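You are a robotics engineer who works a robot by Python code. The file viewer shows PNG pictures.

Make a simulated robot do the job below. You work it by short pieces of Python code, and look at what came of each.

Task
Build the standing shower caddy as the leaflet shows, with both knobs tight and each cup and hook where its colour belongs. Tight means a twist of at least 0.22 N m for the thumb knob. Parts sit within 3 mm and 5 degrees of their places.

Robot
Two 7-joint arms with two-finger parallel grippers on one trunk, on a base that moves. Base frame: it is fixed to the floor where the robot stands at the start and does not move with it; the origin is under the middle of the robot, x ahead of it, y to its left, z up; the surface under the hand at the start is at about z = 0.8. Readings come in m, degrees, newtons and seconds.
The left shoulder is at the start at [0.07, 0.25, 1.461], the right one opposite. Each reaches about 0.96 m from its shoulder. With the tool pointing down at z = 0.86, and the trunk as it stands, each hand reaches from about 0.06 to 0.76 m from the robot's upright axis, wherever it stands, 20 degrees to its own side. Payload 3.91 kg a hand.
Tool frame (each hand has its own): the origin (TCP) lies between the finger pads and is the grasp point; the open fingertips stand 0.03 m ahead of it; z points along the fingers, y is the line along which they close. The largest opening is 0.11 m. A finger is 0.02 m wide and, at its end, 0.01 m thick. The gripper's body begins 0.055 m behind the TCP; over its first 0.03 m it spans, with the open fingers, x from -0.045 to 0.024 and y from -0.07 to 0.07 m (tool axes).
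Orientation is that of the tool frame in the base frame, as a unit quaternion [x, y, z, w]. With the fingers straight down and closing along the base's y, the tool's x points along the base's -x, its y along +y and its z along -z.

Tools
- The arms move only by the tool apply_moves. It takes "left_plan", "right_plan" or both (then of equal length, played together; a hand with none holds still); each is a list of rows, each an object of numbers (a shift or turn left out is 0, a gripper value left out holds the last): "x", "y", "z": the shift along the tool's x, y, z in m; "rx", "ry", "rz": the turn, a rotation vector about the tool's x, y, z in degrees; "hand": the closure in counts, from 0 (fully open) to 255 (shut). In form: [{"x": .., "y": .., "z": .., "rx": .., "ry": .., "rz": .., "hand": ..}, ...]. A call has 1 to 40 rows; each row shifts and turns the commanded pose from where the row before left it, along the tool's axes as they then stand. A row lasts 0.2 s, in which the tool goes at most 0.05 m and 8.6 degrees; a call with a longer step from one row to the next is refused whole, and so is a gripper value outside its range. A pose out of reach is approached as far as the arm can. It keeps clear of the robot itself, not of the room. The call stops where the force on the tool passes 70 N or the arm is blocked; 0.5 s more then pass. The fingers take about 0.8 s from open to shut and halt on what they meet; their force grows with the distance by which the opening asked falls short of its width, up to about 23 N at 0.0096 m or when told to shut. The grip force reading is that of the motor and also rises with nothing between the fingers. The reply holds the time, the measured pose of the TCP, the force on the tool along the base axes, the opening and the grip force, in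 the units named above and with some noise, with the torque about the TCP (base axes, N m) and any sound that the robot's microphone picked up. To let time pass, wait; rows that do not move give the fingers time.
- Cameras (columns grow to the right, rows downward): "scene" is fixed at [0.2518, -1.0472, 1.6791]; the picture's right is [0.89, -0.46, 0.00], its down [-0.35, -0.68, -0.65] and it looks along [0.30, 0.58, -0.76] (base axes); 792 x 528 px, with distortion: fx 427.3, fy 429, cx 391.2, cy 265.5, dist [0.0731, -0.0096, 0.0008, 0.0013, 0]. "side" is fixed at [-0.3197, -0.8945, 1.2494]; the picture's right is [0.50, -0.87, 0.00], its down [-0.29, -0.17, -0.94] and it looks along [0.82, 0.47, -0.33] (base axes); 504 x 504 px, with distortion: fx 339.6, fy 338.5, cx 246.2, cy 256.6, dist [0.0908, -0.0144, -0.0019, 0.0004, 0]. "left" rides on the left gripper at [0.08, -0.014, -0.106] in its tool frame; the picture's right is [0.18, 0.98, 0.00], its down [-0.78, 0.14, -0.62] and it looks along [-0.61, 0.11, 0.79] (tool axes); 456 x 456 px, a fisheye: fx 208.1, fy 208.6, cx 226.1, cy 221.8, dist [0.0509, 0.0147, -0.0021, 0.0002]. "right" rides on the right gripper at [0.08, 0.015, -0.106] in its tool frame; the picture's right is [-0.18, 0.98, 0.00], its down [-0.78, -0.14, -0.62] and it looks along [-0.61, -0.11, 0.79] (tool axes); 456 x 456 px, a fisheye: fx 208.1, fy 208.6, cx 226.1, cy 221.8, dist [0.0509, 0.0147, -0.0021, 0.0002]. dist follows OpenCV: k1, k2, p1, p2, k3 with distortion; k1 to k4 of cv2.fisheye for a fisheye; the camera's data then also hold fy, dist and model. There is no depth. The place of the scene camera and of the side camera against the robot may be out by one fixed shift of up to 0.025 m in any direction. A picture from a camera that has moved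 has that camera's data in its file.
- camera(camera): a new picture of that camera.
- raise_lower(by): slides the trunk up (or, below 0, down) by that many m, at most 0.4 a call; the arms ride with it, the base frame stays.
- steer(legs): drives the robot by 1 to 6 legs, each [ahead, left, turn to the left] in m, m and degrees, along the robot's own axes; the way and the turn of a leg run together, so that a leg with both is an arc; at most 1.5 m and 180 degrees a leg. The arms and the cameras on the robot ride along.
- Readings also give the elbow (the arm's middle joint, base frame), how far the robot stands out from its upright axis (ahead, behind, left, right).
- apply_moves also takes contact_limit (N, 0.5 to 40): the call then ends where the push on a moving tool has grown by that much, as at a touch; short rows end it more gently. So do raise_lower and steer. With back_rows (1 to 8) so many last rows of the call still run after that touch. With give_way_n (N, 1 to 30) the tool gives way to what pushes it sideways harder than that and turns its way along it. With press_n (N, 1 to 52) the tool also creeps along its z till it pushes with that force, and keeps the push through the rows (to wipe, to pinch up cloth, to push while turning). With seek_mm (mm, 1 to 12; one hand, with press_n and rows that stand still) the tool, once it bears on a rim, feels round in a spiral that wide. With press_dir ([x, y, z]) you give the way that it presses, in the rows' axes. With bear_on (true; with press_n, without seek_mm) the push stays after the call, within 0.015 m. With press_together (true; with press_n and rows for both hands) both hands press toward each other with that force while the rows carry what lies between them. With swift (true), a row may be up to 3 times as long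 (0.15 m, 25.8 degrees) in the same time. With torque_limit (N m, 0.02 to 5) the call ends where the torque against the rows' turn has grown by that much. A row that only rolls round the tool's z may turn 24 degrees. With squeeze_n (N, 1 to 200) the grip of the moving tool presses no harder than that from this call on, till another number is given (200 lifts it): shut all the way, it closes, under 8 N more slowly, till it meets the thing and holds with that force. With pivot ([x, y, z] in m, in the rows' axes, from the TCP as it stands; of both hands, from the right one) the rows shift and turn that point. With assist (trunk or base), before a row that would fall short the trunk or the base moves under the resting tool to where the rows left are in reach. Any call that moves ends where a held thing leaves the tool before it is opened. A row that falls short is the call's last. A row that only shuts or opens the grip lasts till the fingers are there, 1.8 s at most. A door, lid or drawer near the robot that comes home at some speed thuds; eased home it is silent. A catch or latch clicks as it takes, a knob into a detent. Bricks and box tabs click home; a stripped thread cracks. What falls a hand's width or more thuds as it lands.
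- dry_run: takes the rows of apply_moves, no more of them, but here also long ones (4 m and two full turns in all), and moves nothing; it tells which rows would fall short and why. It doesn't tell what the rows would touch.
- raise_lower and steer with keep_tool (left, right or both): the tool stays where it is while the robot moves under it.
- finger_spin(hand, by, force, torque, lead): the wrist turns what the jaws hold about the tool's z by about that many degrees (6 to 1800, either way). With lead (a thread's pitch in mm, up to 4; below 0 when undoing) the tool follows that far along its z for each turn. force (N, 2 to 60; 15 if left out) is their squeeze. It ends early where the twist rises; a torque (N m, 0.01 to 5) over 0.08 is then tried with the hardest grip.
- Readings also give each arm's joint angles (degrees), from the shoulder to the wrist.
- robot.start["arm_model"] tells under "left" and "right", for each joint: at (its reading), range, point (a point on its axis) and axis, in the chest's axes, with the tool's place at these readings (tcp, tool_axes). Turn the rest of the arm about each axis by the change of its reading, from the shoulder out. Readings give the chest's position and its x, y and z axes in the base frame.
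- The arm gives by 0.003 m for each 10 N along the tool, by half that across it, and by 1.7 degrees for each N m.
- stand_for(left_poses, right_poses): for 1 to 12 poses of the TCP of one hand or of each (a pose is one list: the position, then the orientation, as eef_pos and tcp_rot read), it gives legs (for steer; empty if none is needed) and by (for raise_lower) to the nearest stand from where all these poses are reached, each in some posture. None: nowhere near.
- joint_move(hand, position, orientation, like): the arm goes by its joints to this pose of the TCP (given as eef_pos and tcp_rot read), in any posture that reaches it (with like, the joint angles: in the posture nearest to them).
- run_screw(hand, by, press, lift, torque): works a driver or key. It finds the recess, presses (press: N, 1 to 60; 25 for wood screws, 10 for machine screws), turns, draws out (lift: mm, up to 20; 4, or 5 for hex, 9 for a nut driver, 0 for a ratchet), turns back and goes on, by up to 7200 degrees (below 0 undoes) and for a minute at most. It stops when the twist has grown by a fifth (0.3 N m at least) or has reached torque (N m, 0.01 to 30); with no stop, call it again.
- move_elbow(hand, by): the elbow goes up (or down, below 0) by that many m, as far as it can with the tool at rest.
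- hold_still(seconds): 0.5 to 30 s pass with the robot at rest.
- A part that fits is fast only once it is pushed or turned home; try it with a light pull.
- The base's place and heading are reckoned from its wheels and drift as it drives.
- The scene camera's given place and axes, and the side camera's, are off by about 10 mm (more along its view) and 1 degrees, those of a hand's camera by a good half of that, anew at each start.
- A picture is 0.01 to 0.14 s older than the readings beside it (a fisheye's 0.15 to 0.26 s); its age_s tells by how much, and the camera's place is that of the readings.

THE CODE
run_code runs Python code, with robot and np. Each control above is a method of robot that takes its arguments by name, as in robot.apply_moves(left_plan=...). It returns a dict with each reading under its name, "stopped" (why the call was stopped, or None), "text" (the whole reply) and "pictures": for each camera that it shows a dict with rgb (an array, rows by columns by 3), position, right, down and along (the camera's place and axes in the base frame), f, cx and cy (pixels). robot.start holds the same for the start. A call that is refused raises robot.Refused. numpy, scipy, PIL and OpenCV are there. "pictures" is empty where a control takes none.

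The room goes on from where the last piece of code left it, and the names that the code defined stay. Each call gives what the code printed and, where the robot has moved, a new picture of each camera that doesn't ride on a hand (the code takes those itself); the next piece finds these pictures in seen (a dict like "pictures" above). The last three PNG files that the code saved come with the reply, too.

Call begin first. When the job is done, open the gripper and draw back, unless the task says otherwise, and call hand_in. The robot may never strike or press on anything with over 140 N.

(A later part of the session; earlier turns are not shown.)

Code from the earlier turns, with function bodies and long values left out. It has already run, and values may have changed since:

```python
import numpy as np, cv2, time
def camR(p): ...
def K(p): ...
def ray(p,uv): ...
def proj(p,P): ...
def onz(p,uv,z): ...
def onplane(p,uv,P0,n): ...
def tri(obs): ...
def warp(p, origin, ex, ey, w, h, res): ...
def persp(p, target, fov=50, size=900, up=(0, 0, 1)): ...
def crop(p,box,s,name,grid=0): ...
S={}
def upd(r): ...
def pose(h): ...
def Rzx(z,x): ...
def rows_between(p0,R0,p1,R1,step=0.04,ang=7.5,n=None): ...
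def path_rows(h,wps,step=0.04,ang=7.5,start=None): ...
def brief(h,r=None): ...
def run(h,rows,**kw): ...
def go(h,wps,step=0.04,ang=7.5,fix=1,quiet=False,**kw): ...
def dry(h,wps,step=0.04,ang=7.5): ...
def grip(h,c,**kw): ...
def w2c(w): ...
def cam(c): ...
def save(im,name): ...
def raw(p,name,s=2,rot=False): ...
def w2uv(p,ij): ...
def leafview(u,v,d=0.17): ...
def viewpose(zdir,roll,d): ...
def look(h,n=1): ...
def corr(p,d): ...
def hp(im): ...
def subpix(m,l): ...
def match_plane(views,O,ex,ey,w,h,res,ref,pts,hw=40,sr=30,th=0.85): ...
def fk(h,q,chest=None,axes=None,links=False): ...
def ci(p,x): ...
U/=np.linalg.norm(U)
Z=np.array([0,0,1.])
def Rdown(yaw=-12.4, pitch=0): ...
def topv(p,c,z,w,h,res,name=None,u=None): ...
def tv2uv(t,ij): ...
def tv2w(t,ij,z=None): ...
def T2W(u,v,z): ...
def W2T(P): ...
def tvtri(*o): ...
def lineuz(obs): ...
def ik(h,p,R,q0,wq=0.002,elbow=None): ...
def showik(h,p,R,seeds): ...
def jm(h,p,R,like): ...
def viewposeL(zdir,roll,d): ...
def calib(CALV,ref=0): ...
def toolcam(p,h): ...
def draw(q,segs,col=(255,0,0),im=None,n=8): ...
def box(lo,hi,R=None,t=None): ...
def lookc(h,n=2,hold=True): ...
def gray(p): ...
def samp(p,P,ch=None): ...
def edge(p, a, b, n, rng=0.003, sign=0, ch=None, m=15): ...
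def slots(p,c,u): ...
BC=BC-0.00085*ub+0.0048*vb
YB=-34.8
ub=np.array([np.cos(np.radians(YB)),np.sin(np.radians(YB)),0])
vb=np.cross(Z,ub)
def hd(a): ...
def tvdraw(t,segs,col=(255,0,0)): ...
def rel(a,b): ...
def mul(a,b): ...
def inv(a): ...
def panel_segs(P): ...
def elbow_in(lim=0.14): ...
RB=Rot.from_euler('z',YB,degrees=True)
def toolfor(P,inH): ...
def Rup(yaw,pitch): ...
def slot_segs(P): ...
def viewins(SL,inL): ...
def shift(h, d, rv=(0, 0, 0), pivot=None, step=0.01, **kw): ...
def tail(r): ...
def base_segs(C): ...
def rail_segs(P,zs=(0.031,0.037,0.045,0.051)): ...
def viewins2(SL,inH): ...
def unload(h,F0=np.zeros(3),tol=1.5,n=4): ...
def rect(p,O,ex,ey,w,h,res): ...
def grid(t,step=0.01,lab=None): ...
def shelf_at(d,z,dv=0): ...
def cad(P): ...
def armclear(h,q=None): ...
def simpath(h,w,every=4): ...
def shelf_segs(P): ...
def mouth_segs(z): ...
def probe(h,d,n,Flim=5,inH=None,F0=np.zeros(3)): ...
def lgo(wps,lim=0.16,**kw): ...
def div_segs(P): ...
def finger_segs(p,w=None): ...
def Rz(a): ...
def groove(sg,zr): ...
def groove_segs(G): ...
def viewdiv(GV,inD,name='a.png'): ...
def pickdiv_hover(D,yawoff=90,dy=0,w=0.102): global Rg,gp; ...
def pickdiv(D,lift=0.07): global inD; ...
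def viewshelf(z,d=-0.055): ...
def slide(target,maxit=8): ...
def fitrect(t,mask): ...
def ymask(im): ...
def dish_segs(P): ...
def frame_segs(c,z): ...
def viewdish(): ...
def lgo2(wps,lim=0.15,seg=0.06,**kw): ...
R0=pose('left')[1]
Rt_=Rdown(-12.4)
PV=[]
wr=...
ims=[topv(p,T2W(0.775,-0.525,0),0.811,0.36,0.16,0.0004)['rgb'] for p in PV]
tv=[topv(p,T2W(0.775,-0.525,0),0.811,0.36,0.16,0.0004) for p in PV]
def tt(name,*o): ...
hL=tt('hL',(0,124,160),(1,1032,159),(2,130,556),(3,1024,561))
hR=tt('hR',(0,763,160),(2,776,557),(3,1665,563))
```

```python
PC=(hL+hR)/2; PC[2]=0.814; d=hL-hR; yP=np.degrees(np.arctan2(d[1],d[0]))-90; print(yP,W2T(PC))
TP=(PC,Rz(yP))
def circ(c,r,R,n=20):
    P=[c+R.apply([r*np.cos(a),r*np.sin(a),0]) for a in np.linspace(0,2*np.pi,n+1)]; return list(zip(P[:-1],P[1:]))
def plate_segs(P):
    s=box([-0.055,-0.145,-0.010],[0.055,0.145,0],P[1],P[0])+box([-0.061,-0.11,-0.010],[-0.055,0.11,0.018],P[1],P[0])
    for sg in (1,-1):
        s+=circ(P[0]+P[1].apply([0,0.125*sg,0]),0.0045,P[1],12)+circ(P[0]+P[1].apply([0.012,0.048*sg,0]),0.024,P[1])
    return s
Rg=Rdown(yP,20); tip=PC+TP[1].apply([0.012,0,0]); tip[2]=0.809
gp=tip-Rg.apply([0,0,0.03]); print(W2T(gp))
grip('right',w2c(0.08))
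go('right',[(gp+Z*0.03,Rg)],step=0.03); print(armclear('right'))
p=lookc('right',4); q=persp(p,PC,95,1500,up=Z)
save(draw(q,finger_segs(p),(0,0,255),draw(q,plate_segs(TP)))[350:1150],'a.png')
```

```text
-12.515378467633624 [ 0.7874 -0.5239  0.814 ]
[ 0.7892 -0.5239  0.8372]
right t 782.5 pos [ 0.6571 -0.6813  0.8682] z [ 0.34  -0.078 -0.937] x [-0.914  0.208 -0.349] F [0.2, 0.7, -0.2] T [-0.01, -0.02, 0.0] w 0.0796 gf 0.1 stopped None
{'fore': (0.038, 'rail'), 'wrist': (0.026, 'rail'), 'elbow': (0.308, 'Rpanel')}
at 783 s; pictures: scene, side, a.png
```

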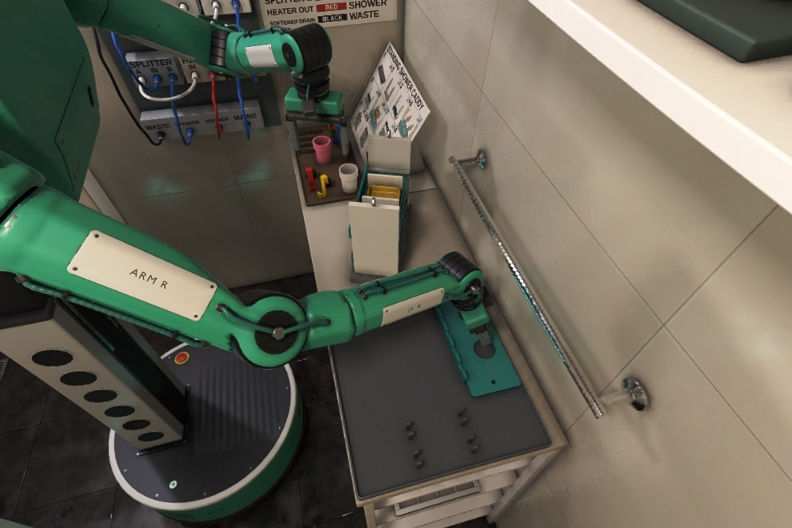

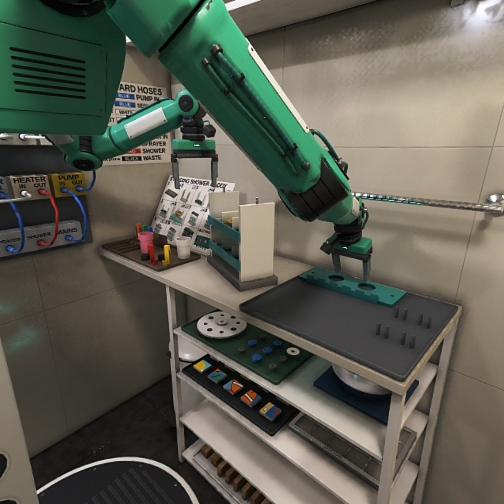

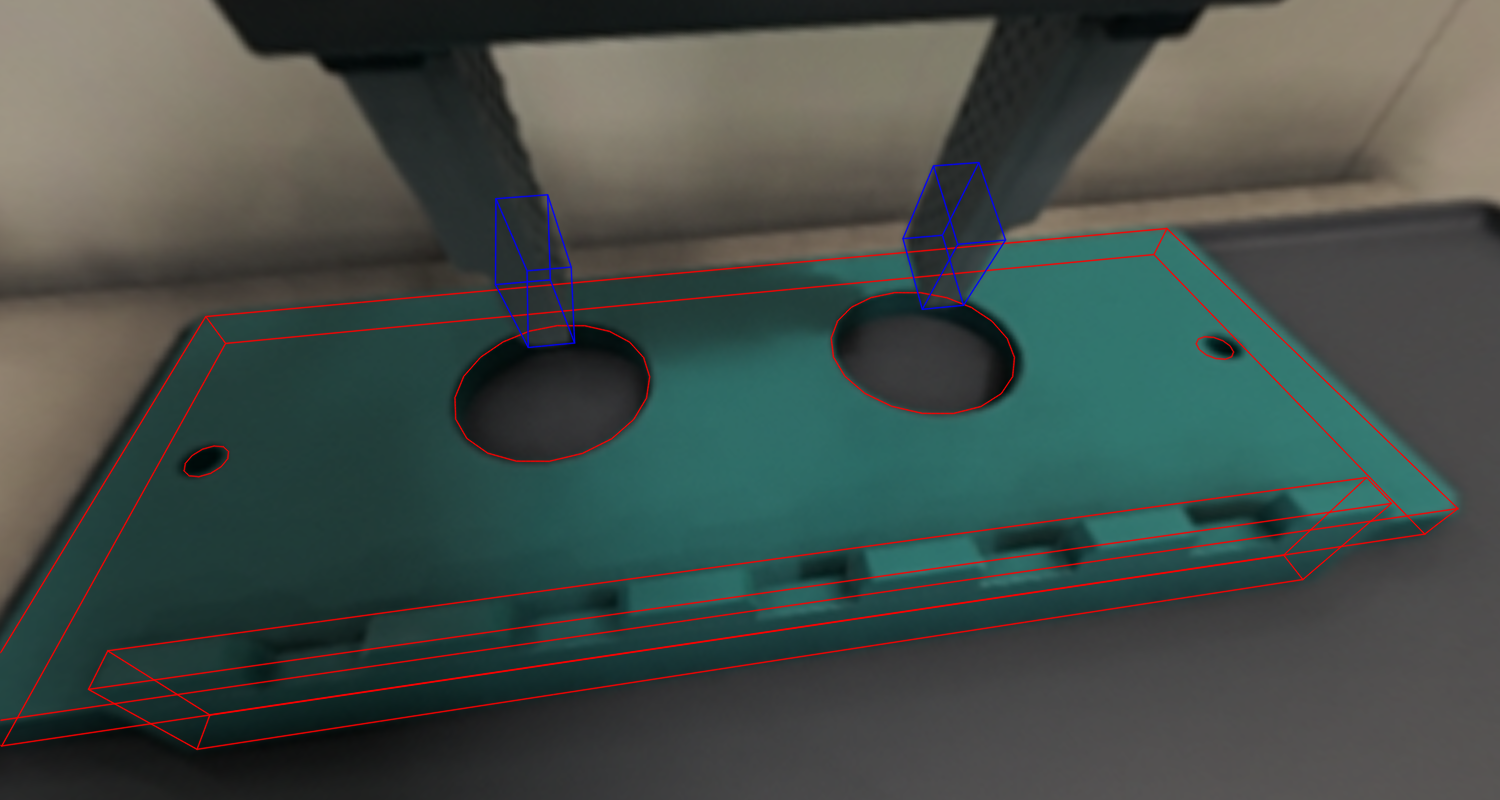

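```python
r=go('right',[(gp,Rg)],step=0.004,contact_limit=3)
print(W2T(pose('right')[0]))
grip('right',255,squeeze_n=12); brief('right')
if not r['stopped'] and 0.04<S['right_width']<0.06:
    r=shift('right',-U*0.03+Z*0.0005,step=0.005,contact_limit=9); brief('right')
p=lookc('right',4); q=persp(p,PC-U*0.03,95,1500,up=Z)
save(draw(q,plate_segs((PC-U*0.03,TP[1])))[350:1150],'a.png')
```

```text
STOPPED: stopped in row 8 (right hand): the force on the tool changed by as much as was asked; the commanded pose now lies on the row's line, as far along as the tool got
right t 785.4 pos [ 0.6574 -0.6819  0.8363] z [ 0.338 -0.075 -0.938] x [-0.915  0.205 -0.347] F [1.0, 0.9, 0.8] T [-0.01, 0.0, -0.01] w 0.0796 gf 0.2 stopped stopped in row 8 (right hand): the force on the tool changed by as much as was asked; the commanded pose now lies on the row's line, as far along as the tool got
[ 0.7886 -0.5247  0.8363]
right t 787.2 pos [ 0.6578 -0.6818  0.8368] z [ 0.331 -0.076 -0.941] x [-0.918  0.205 -0.339] F [0.6, -1.3, 1.4] T [0.03, -0.05, -0.02] w 0.0478 gf 11.7 stopped None
at 788 s; pictures: scene, side, a.png
```

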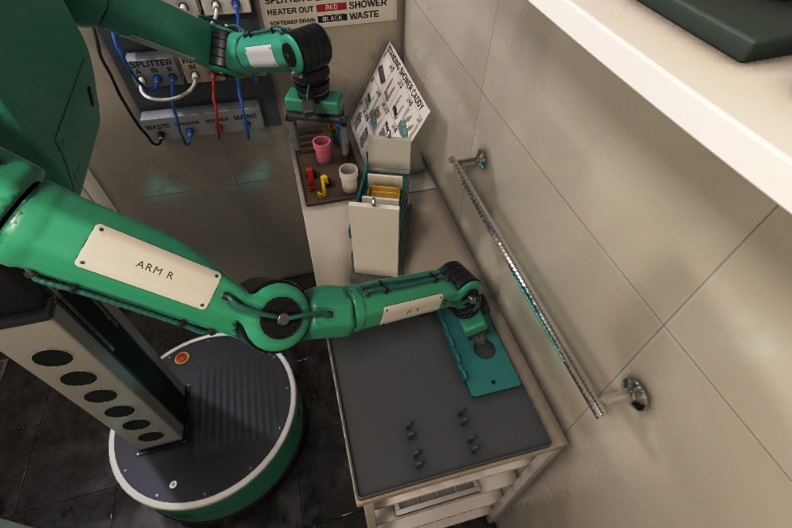

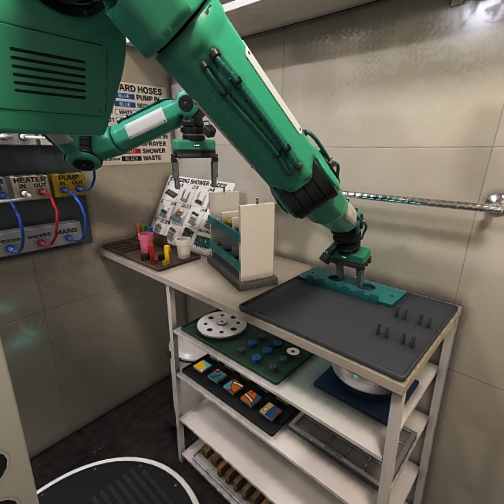

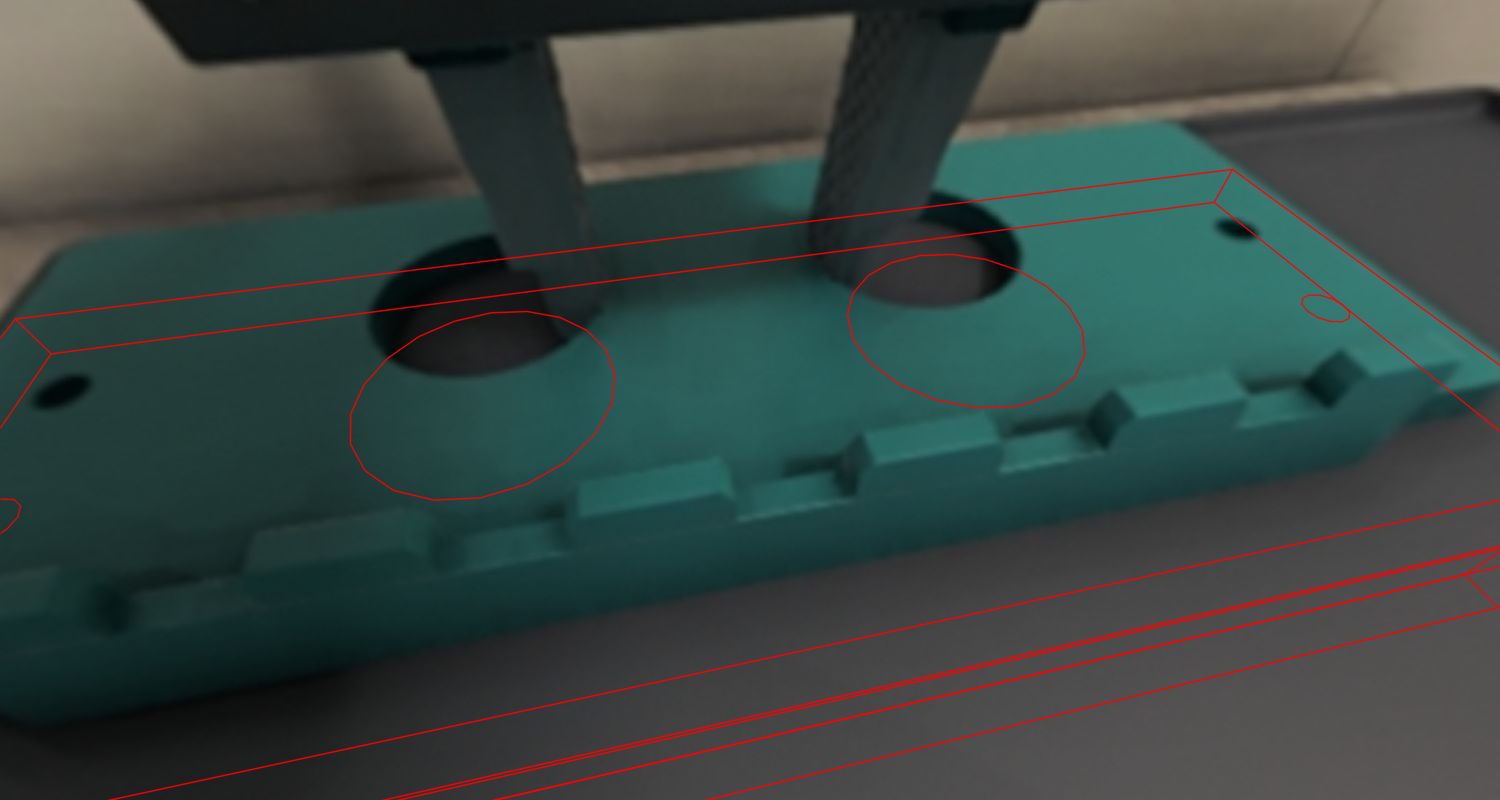

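```python
Vv=np.cross(Z,U)
r=shift('right',-U*0.02+Z*0.0015-Vv*0.003,step=0.005,contact_limit=9); brief('right')
if not r['stopped']:
    r=shift('right',-U*0.125-Vv*0.012,step=0.005,contact_limit=8); brief('right')
print(W2T(pose('right')[0]))
p=lookc('right',4); Pn=(PC-U*0.145-Vv*0.015,TP[1]); q=persp(p,Pn[0],100,1500,up=Z)
save(draw(q,plate_segs(Pn))[350:1150],'a.png')
```

```text
right t 789.1 pos [ 0.6358 -0.678   0.8383] z [ 0.331 -0.076 -0.941] x [-0.918  0.205 -0.339] F [0.0, 0.1, -2.2] T [0.05, -0.04, 0.02] w 0.0478 gf 10.6 stopped None
STOPPED: stopped in row 26 (right hand): the force on the tool changed by as much as was asked; the commanded pose now lies on the row's line, as far along as the tool got
right t 794.8 pos [ 0.5216 -0.6673  0.8378] z [ 0.329 -0.072 -0.942] x [-0.919  0.205 -0.337] F [-1.6, 0.1, 1.2] T [-0.06, 0.09, -0.03] w 0.0478 gf 10.4 stopped stopped in row 26 (right hand): the force on the tool changed by as much as was asked; the commanded pose now lies on the row's line, as far along as the tool got
[ 0.6528 -0.5396  0.8378]
at 795 s; pictures: scene, side, a.png
```

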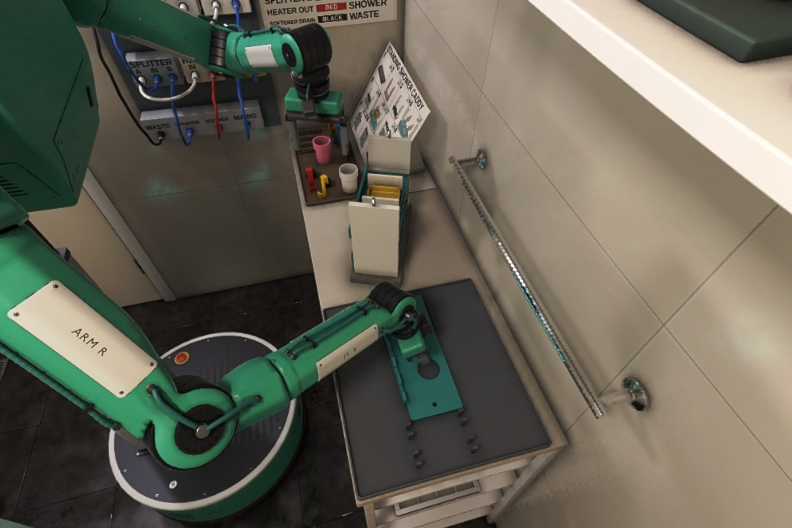

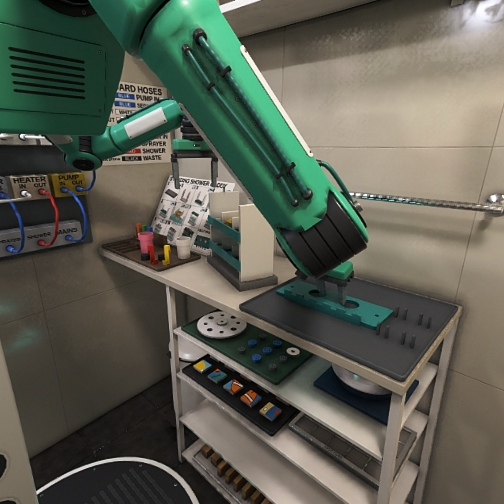

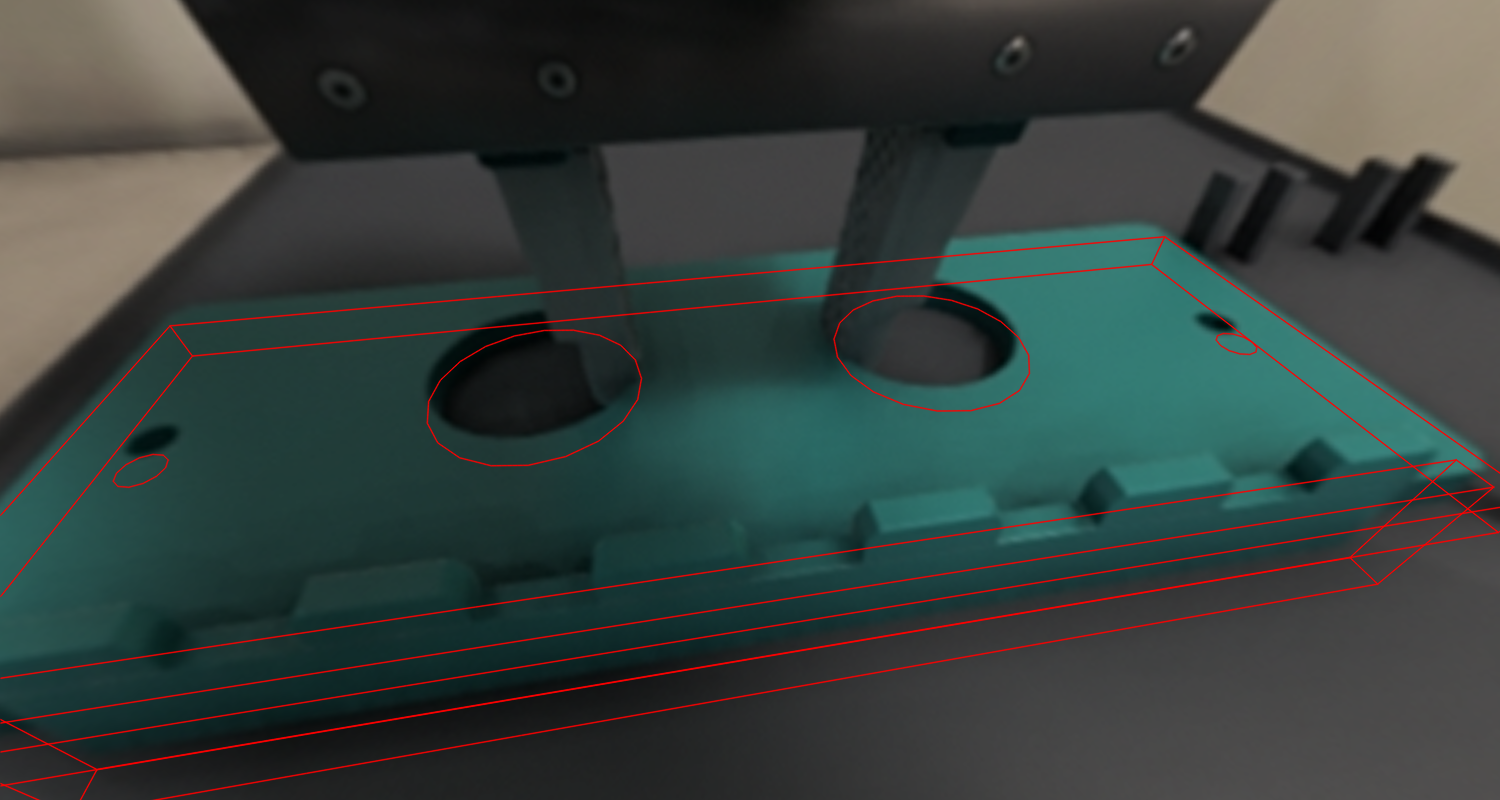

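```python
r=shift('right',Vv*0.011+U*0.003,step=0.004,contact_limit=8); brief('right')
shift('right',-Z*0.001); unload('right')
grip('right',w2c(0.075),squeeze_n=200); brief('right')
r=shift('right',Z*0.035,step=0.006,contact_limit=4)
c=pose('right')[0]+pose('right')[1].apply([0,0,0.03]); c[2]=0.84
Rg=Rdown(yP); go('right',[(c+Z*0.03,Rg)],step=0.02); print(armclear('right'))
p=lookc('right',4); c0=c-U*0.012
t=topv(p,c0,0.814,0.34,0.15,0.0002); t['rgb']=(255*(t['rgb']/255.)**0.7).astype(np.uint8); save(t['rgb'],'a.png')
```

```text
STOPPED: stopped in row 2 (right hand): the force on the tool changed by as much as was asked; the commanded pose now lies on the row's line, as far along as the tool got
right t 796.2 pos [ 0.5238 -0.666   0.8387] z [ 0.329 -0.076 -0.941] x [-0.919  0.205 -0.337] F [-0.9, 2.6, 2.8] T [-0.06, 0.08, -0.05] w 0.0477 gf 10.5 stopped stopped in row 2 (right hand): the force on the tool changed by as much as was asked; the commanded pose now lies on the row's line, as far along as the tool got
force [-0.08  0.12 -0.39]
right t 801.6 pos [ 0.5248 -0.6653  0.839 ] z [ 0.329 -0.074 -0.941] x [-0.918  0.207 -0.337] F [-0.1, -0.5, -0.3] T [-0.03, -0.02, 0.0] w 0.0755 gf 0.0 stopped None
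right t 804.5 pos [ 0.5328 -0.6687  0.8702] z [ 0.004  0.002 -1.   ] x [-0.978  0.211 -0.004] F [1.1, -1.2, 0.2] T [-0.01, -0.01, -0.02] w 0.0755 gf 0.1 stopped None
{'fore': (0.091, 'rail'), 'wrist': (0.079, 'rail'), 'elbow': (0.38, 'Rpanel')}
at 805 s; pictures: scene, side, a.png
```

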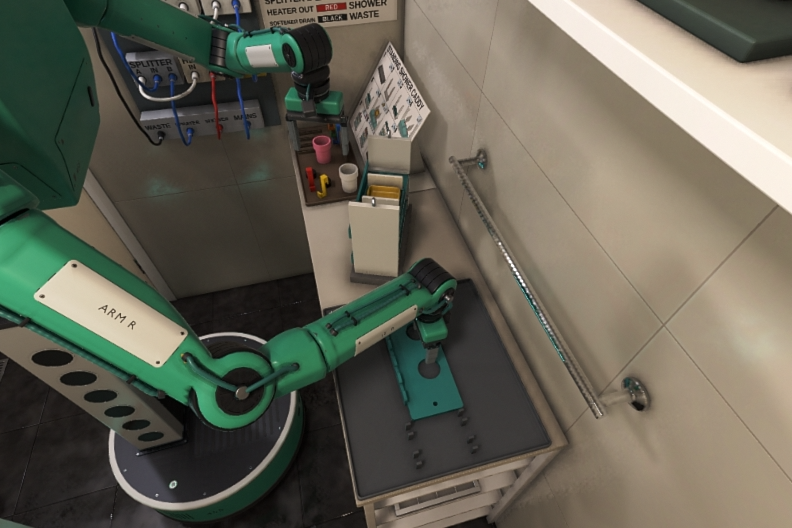

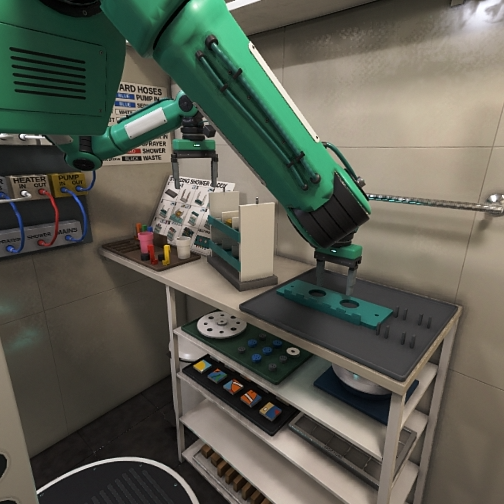

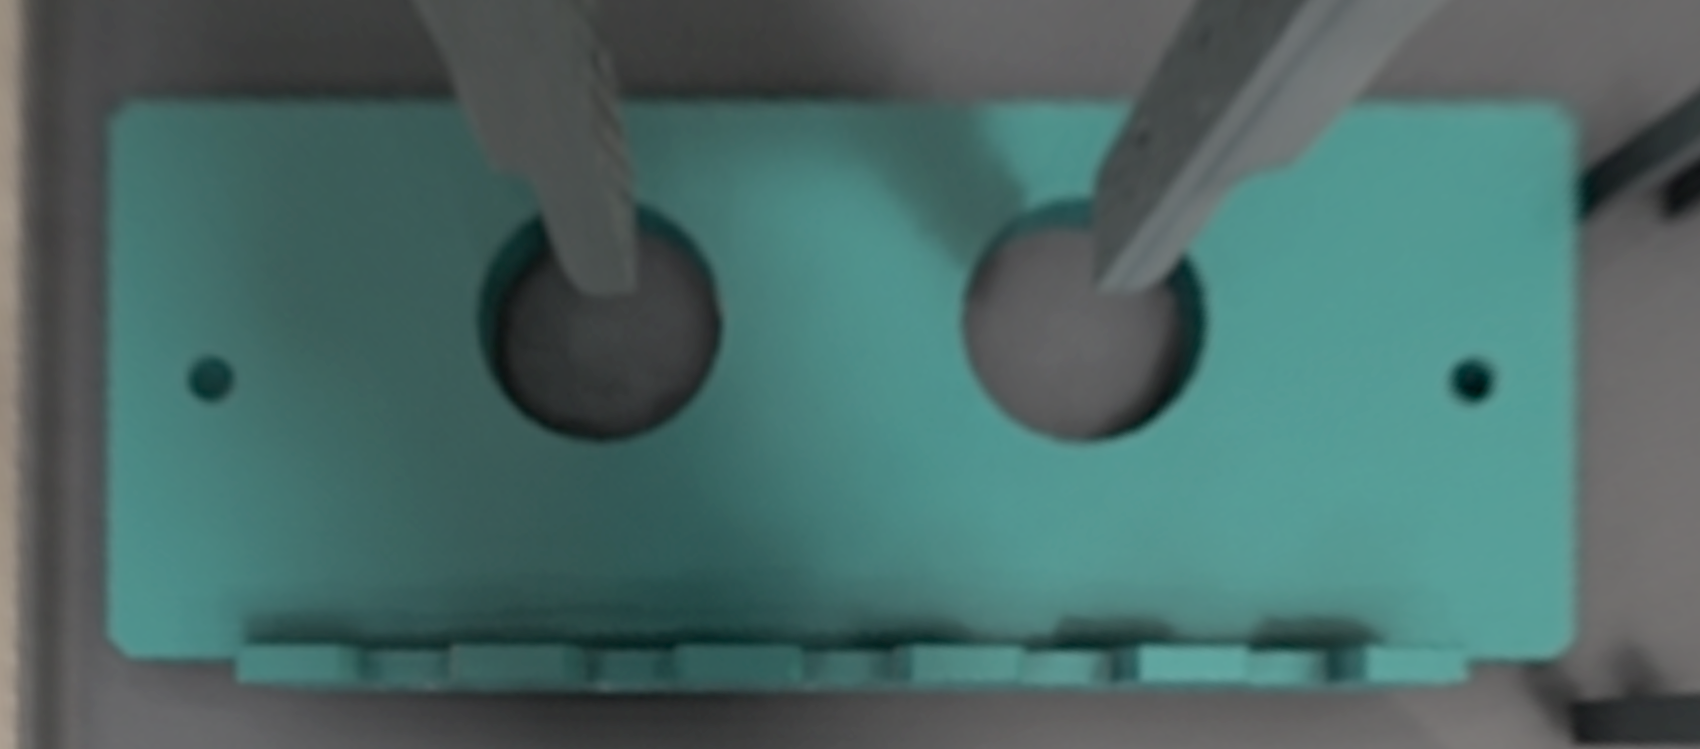

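```python
hL=tv2w(t,(210,379)); hR=tv2w(t,(1473,381)); cm=(tv2w(t,(599,320))+tv2w(t,(1084,320)))/2
PC=(hL+hR)/2; d=hL-hR; yP=np.degrees(np.arctan2(d[1],d[0]))-90; TP=(PC,Rz(yP)); print(yP,W2T(PC),W2T(cm))
Rg=Rdown(yP); gp=cm.copy(); gp[2]=0.8335
go('right',[(gp+Z*0.015,Rg)],step=0.01)
r=go('right',[(gp-Z*0.001,Rg)],step=0.002,contact_limit=2.5,fix=0)
print(W2T(pose('right')[0]))
shift('right',Z*0.001); unload('right')
grip('right',255,squeeze_n=200); brief('right')
G=lookc('right',4); inP=rel((G['tp'],G['R']),TP); print(inP[0],np.degrees(inP[1].as_rotvec()))
r=shift('right',Z*0.012,step=0.002,contact_limit=8); brief('right')
print(upd(robot.hold_still(seconds=0.5))['right_mean force'])
p=lookc('right',4); P=mul((p['tp'],p['R']),inP); q=persp(p,P[0],105,1600,up=U)
save(draw(q,plate_segs(P))[400:1250],'a.png')
```

```text
-12.501504301651408 [ 0.6519 -0.537   0.814 ] [ 0.6639 -0.537   0.814 ]
right t 806.2 pos [ 0.5335 -0.6674  0.8494] z [ 0.004 -0.    -1.   ] x [-0.976  0.219 -0.004] F [0.1, 0.2, 0.2] T [0.02, 0.0, 0.0] w 0.0755 gf 0.1 stopped None
STOPPED: stopped in row 9 (right hand): the force on the tool changed by as much as was asked; the commanded pose now lies on the row's line, as far along as the tool got
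right t 808.5 pos [ 0.5325 -0.6661  0.8356] z [ 0.004 -0.    -1.   ] x [-0.976  0.219 -0.004] F [-0.3, -0.3, -0.1] T [0.02, 0.02, 0.0] w 0.0755 gf 0.1 stopped stopped in row 9 (right hand): the force on the tool changed by as much as was asked; the commanded pose now lies on the row's line, as far along as the tool got
[ 0.6632 -0.5361  0.8356]
force [-0.33 -0.19 -0.2 ]
right t 810.8 pos [ 0.5327 -0.6668  0.838 ] z [-0.004  0.    -1.   ] x [-0.976  0.219  0.004] F [-0.6, 0.5, 0.4] T [0.03, -0.04, -0.01] w 0.0464 gf 22.7 stopped None
[0.0114 0.0002 0.0243] [  0.2351 179.7327  -0.0016]
right t 813.2 pos [ 0.5331 -0.6658  0.8482] z [-0.004  0.    -1.   ] x [-0.976  0.219  0.004] F [-1.4, 0.0, -2.5] T [0.02, -0.04, -0.01] w 0.0464 gf 22.6 stopped None
[-0.1, 0.14, -2.3]
at 814 s; pictures: scene, side, a.png
```

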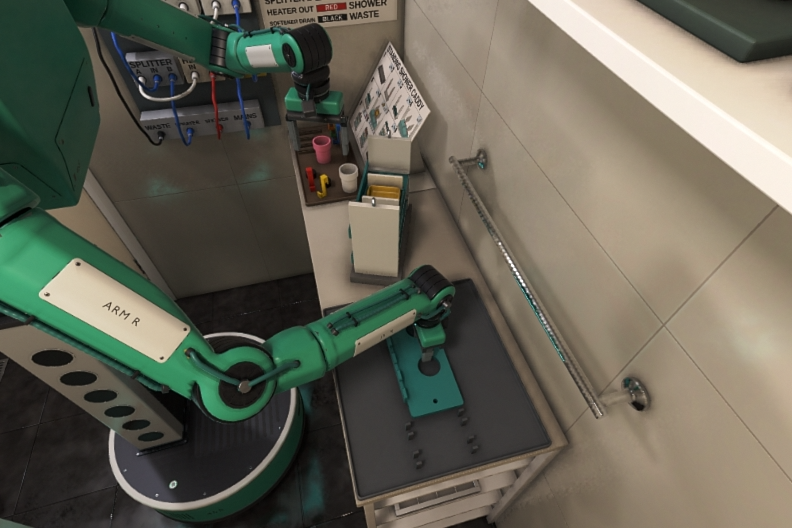

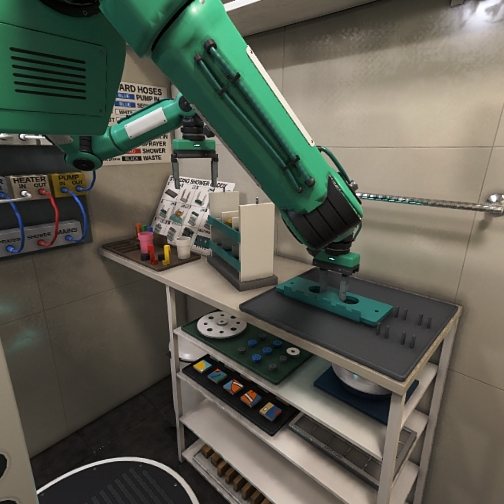

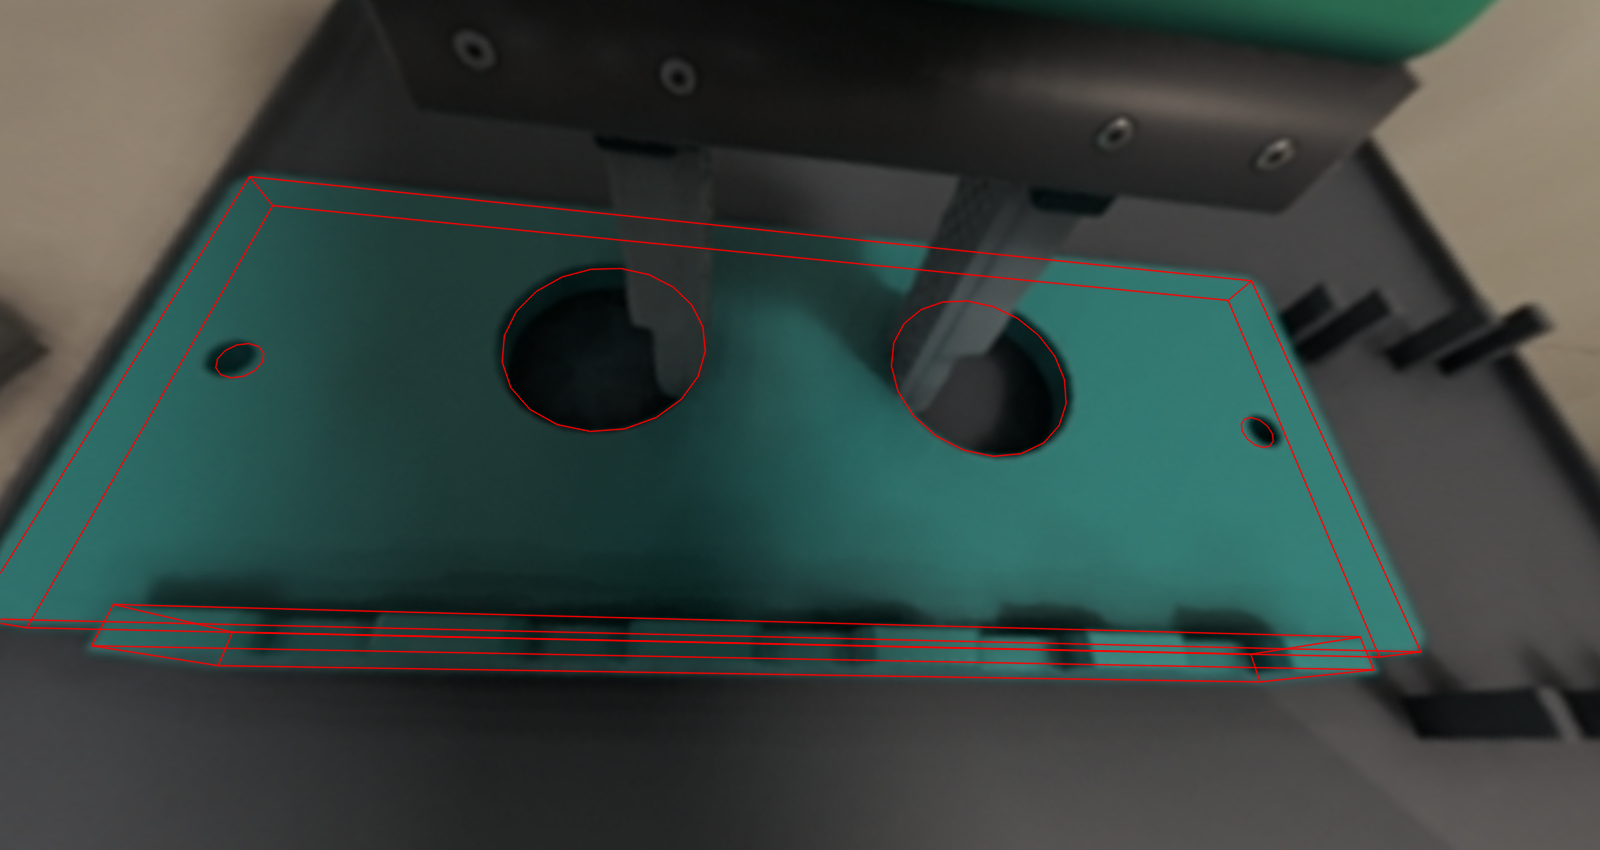

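```python
from scipy.optimize import least_squares
def plate_fit(p,P0,show=None):
    t=topv(p,P0[0],P0[0][2],0.34,0.15,0.0002,u=P0[1].apply([1,0,0]))
    im=t['rgb'].astype(float); m=(im[...,1]-im[...,0])/(im.sum(2)/3+8)
    return t,m
t,m=plate_fit(p,P); im=(255*(t['rgb']/255.)**0.6).astype(np.uint8); t['rgb']=im.copy(); save(np.vstack([tvdraw(t,plate_segs(P)),im]),'a.png')
Robs=Rdown(YB,50); pobs=BC-ub*0.135+vb*0.125; pobs[2]=1.06
wl=[(T2W(0.50,-0.07,1.08),Rdown(15,25)),(pobs,Robs)]
dry('left',wl); simpath('left',wl,3)
TPg=(np.array([BC[0],BC[1],1.063]),RB); tgP=toolfor(TPg,inP); print(W2T(tgP[0]))
p0,R0=pose('right')
wr=[(np.array([p0[0],p0[1],1.13])-U*0.04,R0),(tgP[0]+Z*0.045,tgP[1]),(tgP[0]+Z*0.025,tgP[1])]
dry('right',wr); simpath('right',wr,3)
```

```text
every row is in reach
[  45.   33.  -55.  115.   54. -110.  125.] 0.0 [[0.35, 0.17, 1.19], [0.52, -0.14, 1.3]] (0.223, 'Rpanel')
[  46.   39.  -64.  121.   44. -106.  112.] 0.0 [[0.34, 0.21, 1.21], [0.48, -0.13, 1.28]] (0.22, 'Rpanel')
[  46.   46.  -72.  127.   32. -100.   99.] 0.0 [[0.32, 0.24, 1.23], [0.43, -0.11, 1.25]] (0.229, 'Rpanel')
[ 46.  54. -76. 127.  22. -80.  84.] 0.0 [[0.29, 0.28, 1.26], [0.42, -0.06, 1.23]] (0.224, 'Lpanel')
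[ 46.  61. -78. 123.  16. -56.  71.] 0.0 [[0.26, 0.31, 1.28], [0.43, -0.01, 1.2]] (0.207, 'Lpanel')
[ 46.  64. -80. 118.  13. -38.  63.] 0.0 [[0.25, 0.32, 1.3], [0.45, 0.03, 1.18]] (0.197, 'Lpanel')
[ 0.6707 -0.1937  1.0873]
every row is in reach
[ 35.  25. -45.  68.  41. -83.  26.] 0.0 [[0.33, -0.68, 1.14], [0.66, -0.54, 1.07]] (0.079, 'rail')
[ 36.  30. -42.  84.  45. -96.  32.] 0.0 [[0.32, -0.72, 1.16], [0.64, -0.54, 1.18]] (0.116, 'rail')
[  40.   33.  -38.   96.   50. -108.   37.] 0.0 [[0.34, -0.74, 1.18], [0.63, -0.54, 1.28]] (0.193, 'rail')
[  45.   25.  -41.   95.   49. -114.   49.] 0.0 [[0.38, -0.69, 1.18], [0.64, -0.46, 1.32]] (0.217, 'rail')
[  50.   12.  -46.   87.   44. -114.   61.] 0.0 [[0.41, -0.6, 1.19], [0.65, -0.35, 1.32]] (0.183, 'Rstud')
[  54.   -3.  -48.   72.   39. -110.   71.] 0.0 [[0.43, -0.5, 1.21], [0.67, -0.23, 1.32]] (0.153, 'Rstud')
[  55.   -7.  -50.   65.   37. -106.   73.] 0.0 [[0.43, -0.46, 1.21], [0.67, -0.19, 1.3]] (0.139, 'Rstud')
at 814 s; pictures: scene, side, a.png
```

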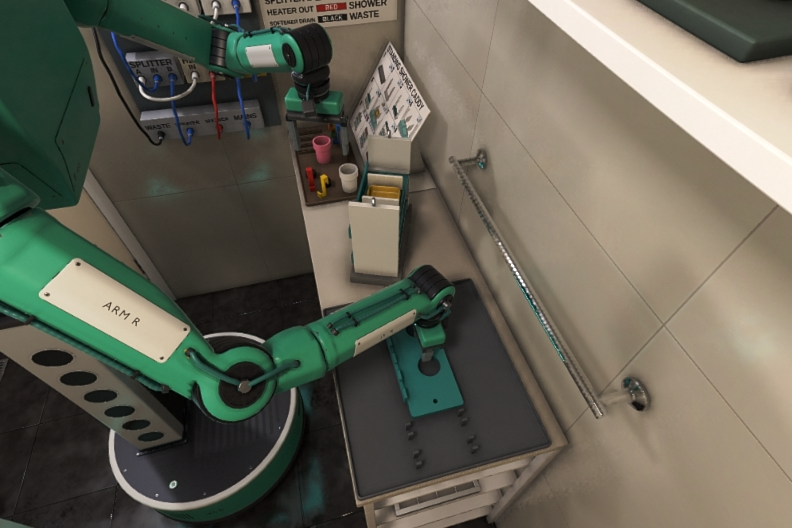

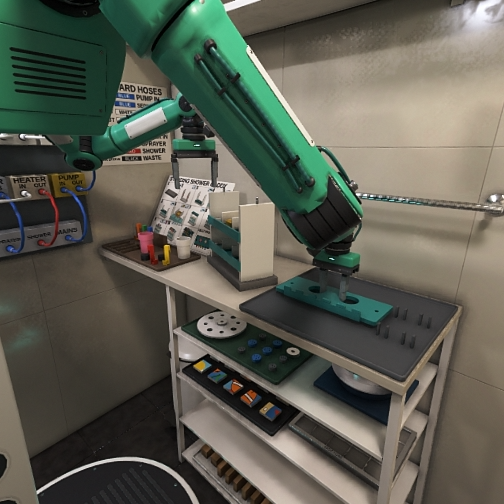

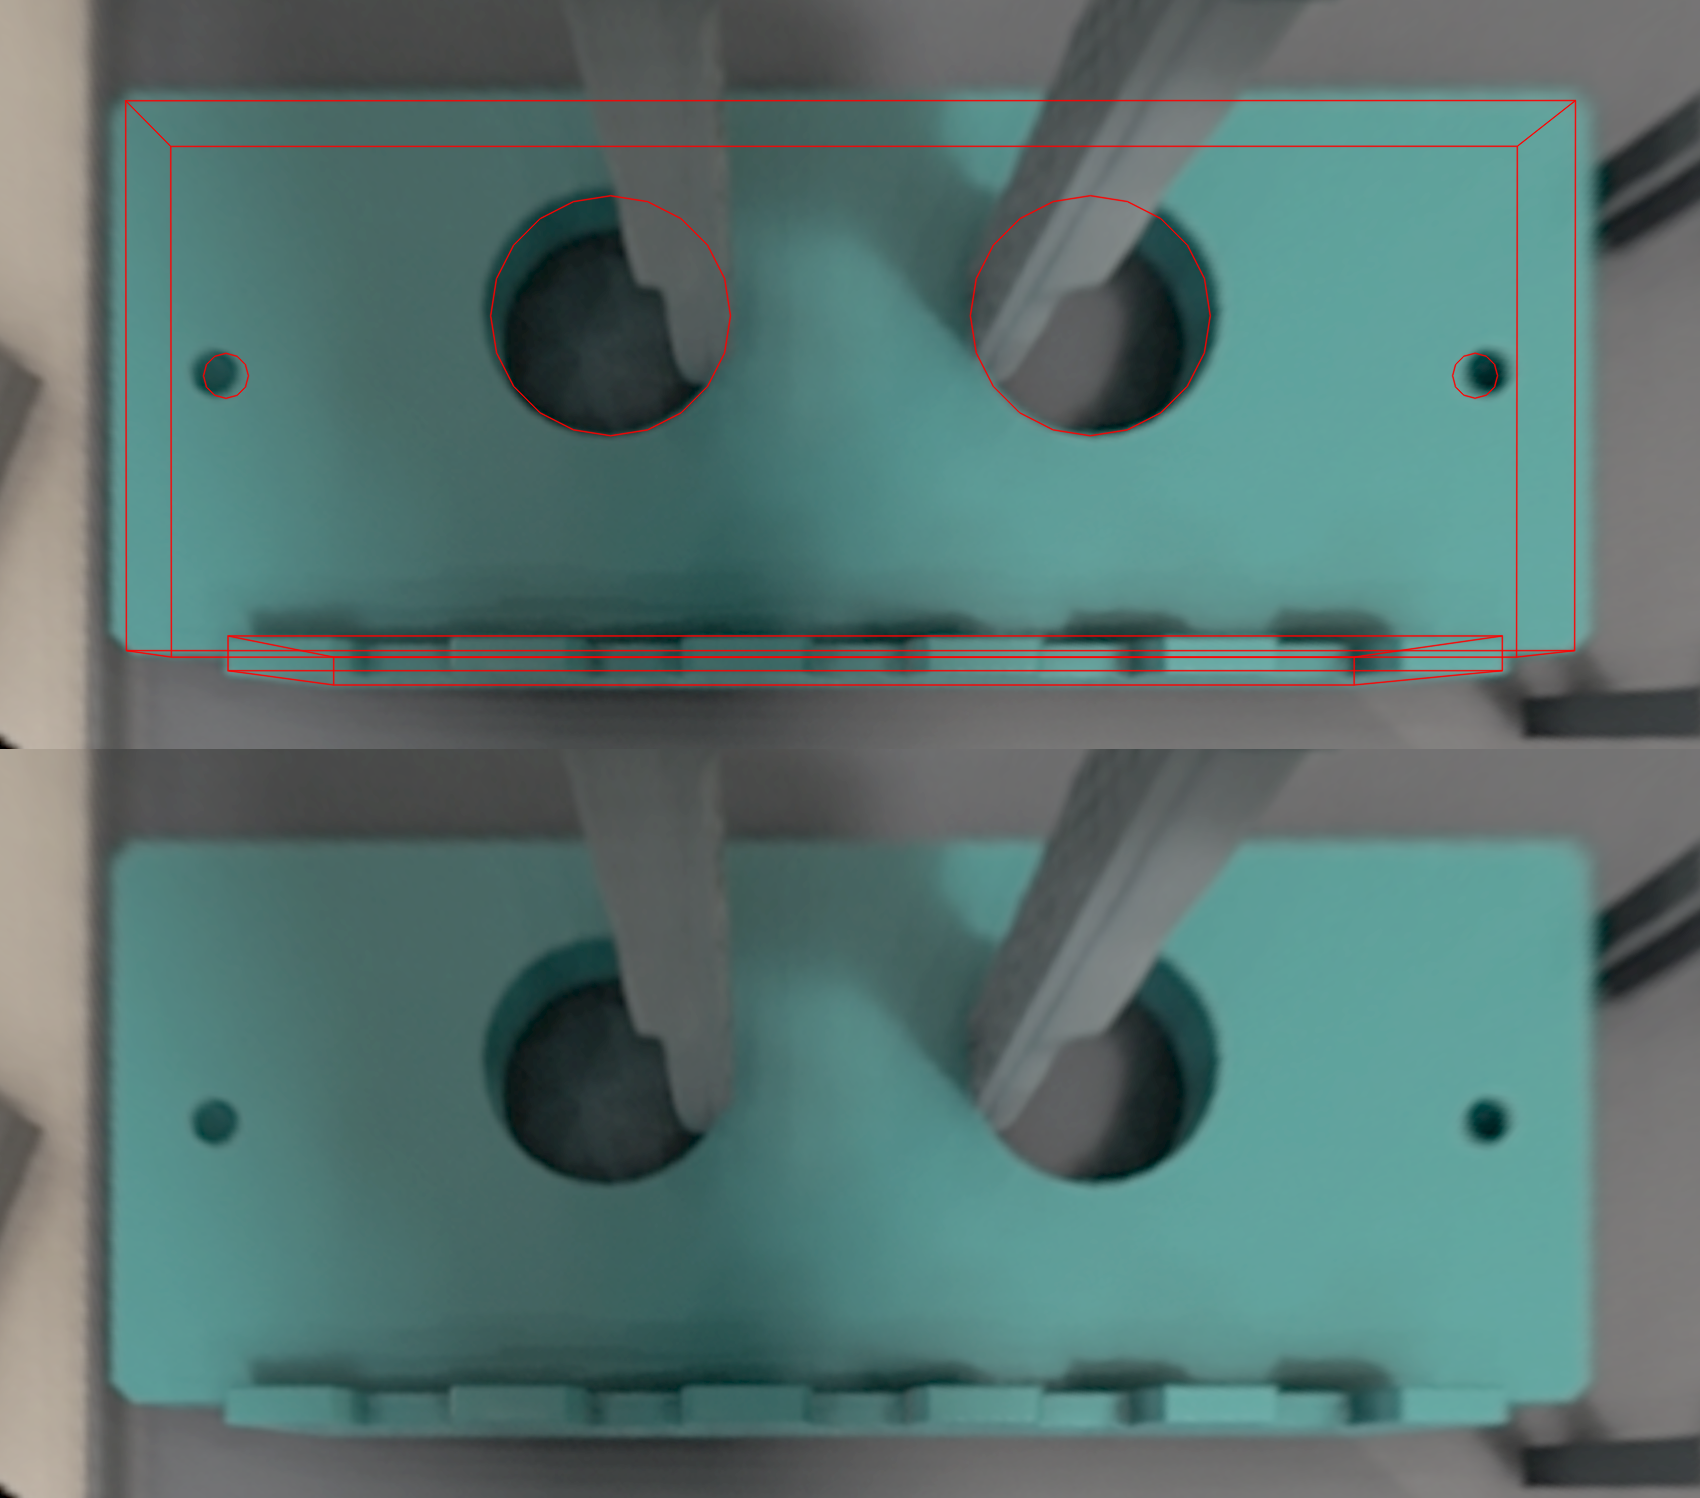

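```python
inP=(inP[0]+np.array([0.0005,0,-0.002]),inP[1])
Robs=Rdown(YB,60); pobs=BC-ub*0.135+vb*0.11; pobs[2]=1.035
wl=[(T2W(0.50,-0.13,1.02),Rdown(45,15)),(T2W(0.53,-0.07,1.0),Rdown(5,40)),(pobs,Robs)]
dry('left',wl)
r=lgo2(wl,lim=0.13,seg=0.05)
pl=lookc('left',4); c=BC+vb*0.06; c[2]=1.06
q=persp(pl,c,70,1200,up=Z)
def stud_segs():
    s=[]
    for sg in (1,-1):
        c=BC+vb*0.125*sg; c[2]=1.063
        s+=box([-0.055,-0.006,-0.03],[0.055,0.006,-0.01],RB,c)+box([-0.004,-0.004,-0.01],[0.004,0.004,0.01],RB,c)
    return s
save(draw(q,stud_segs())[300:900],'a.png')
```

```text
every row is in reach
elbow [0.358 0.179 1.21 ] -> [0.343 0.163 1.179]
elbow [0.346 0.178 1.192] -> [0.323 0.159 1.16 ]
elbow [0.322 0.167 1.164] -> [0.295 0.153 1.136]
elbow [0.296 0.176 1.153] -> [0.267 0.158 1.12 ]
elbow [0.263 0.197 1.144] -> [0.232 0.173 1.111]
elbow [0.221 0.212 1.135] -> [0.178 0.182 1.096]
elbow [0.172 0.223 1.13 ] -> [0.132 0.182 1.093]
elbow [0.133 0.228 1.122] -> [0.099 0.18  1.092]
elbow [0.116 0.236 1.134] -> [0.095 0.197 1.1  ]
L [ 0.579  -0.0351  1.0342] [-4.1, 35.6, -18.2, 115.7, 23.0, -37.7, 10.6] [0.095 0.197 1.1  ] None
at 832 s; pictures: scene, side, a.png
```

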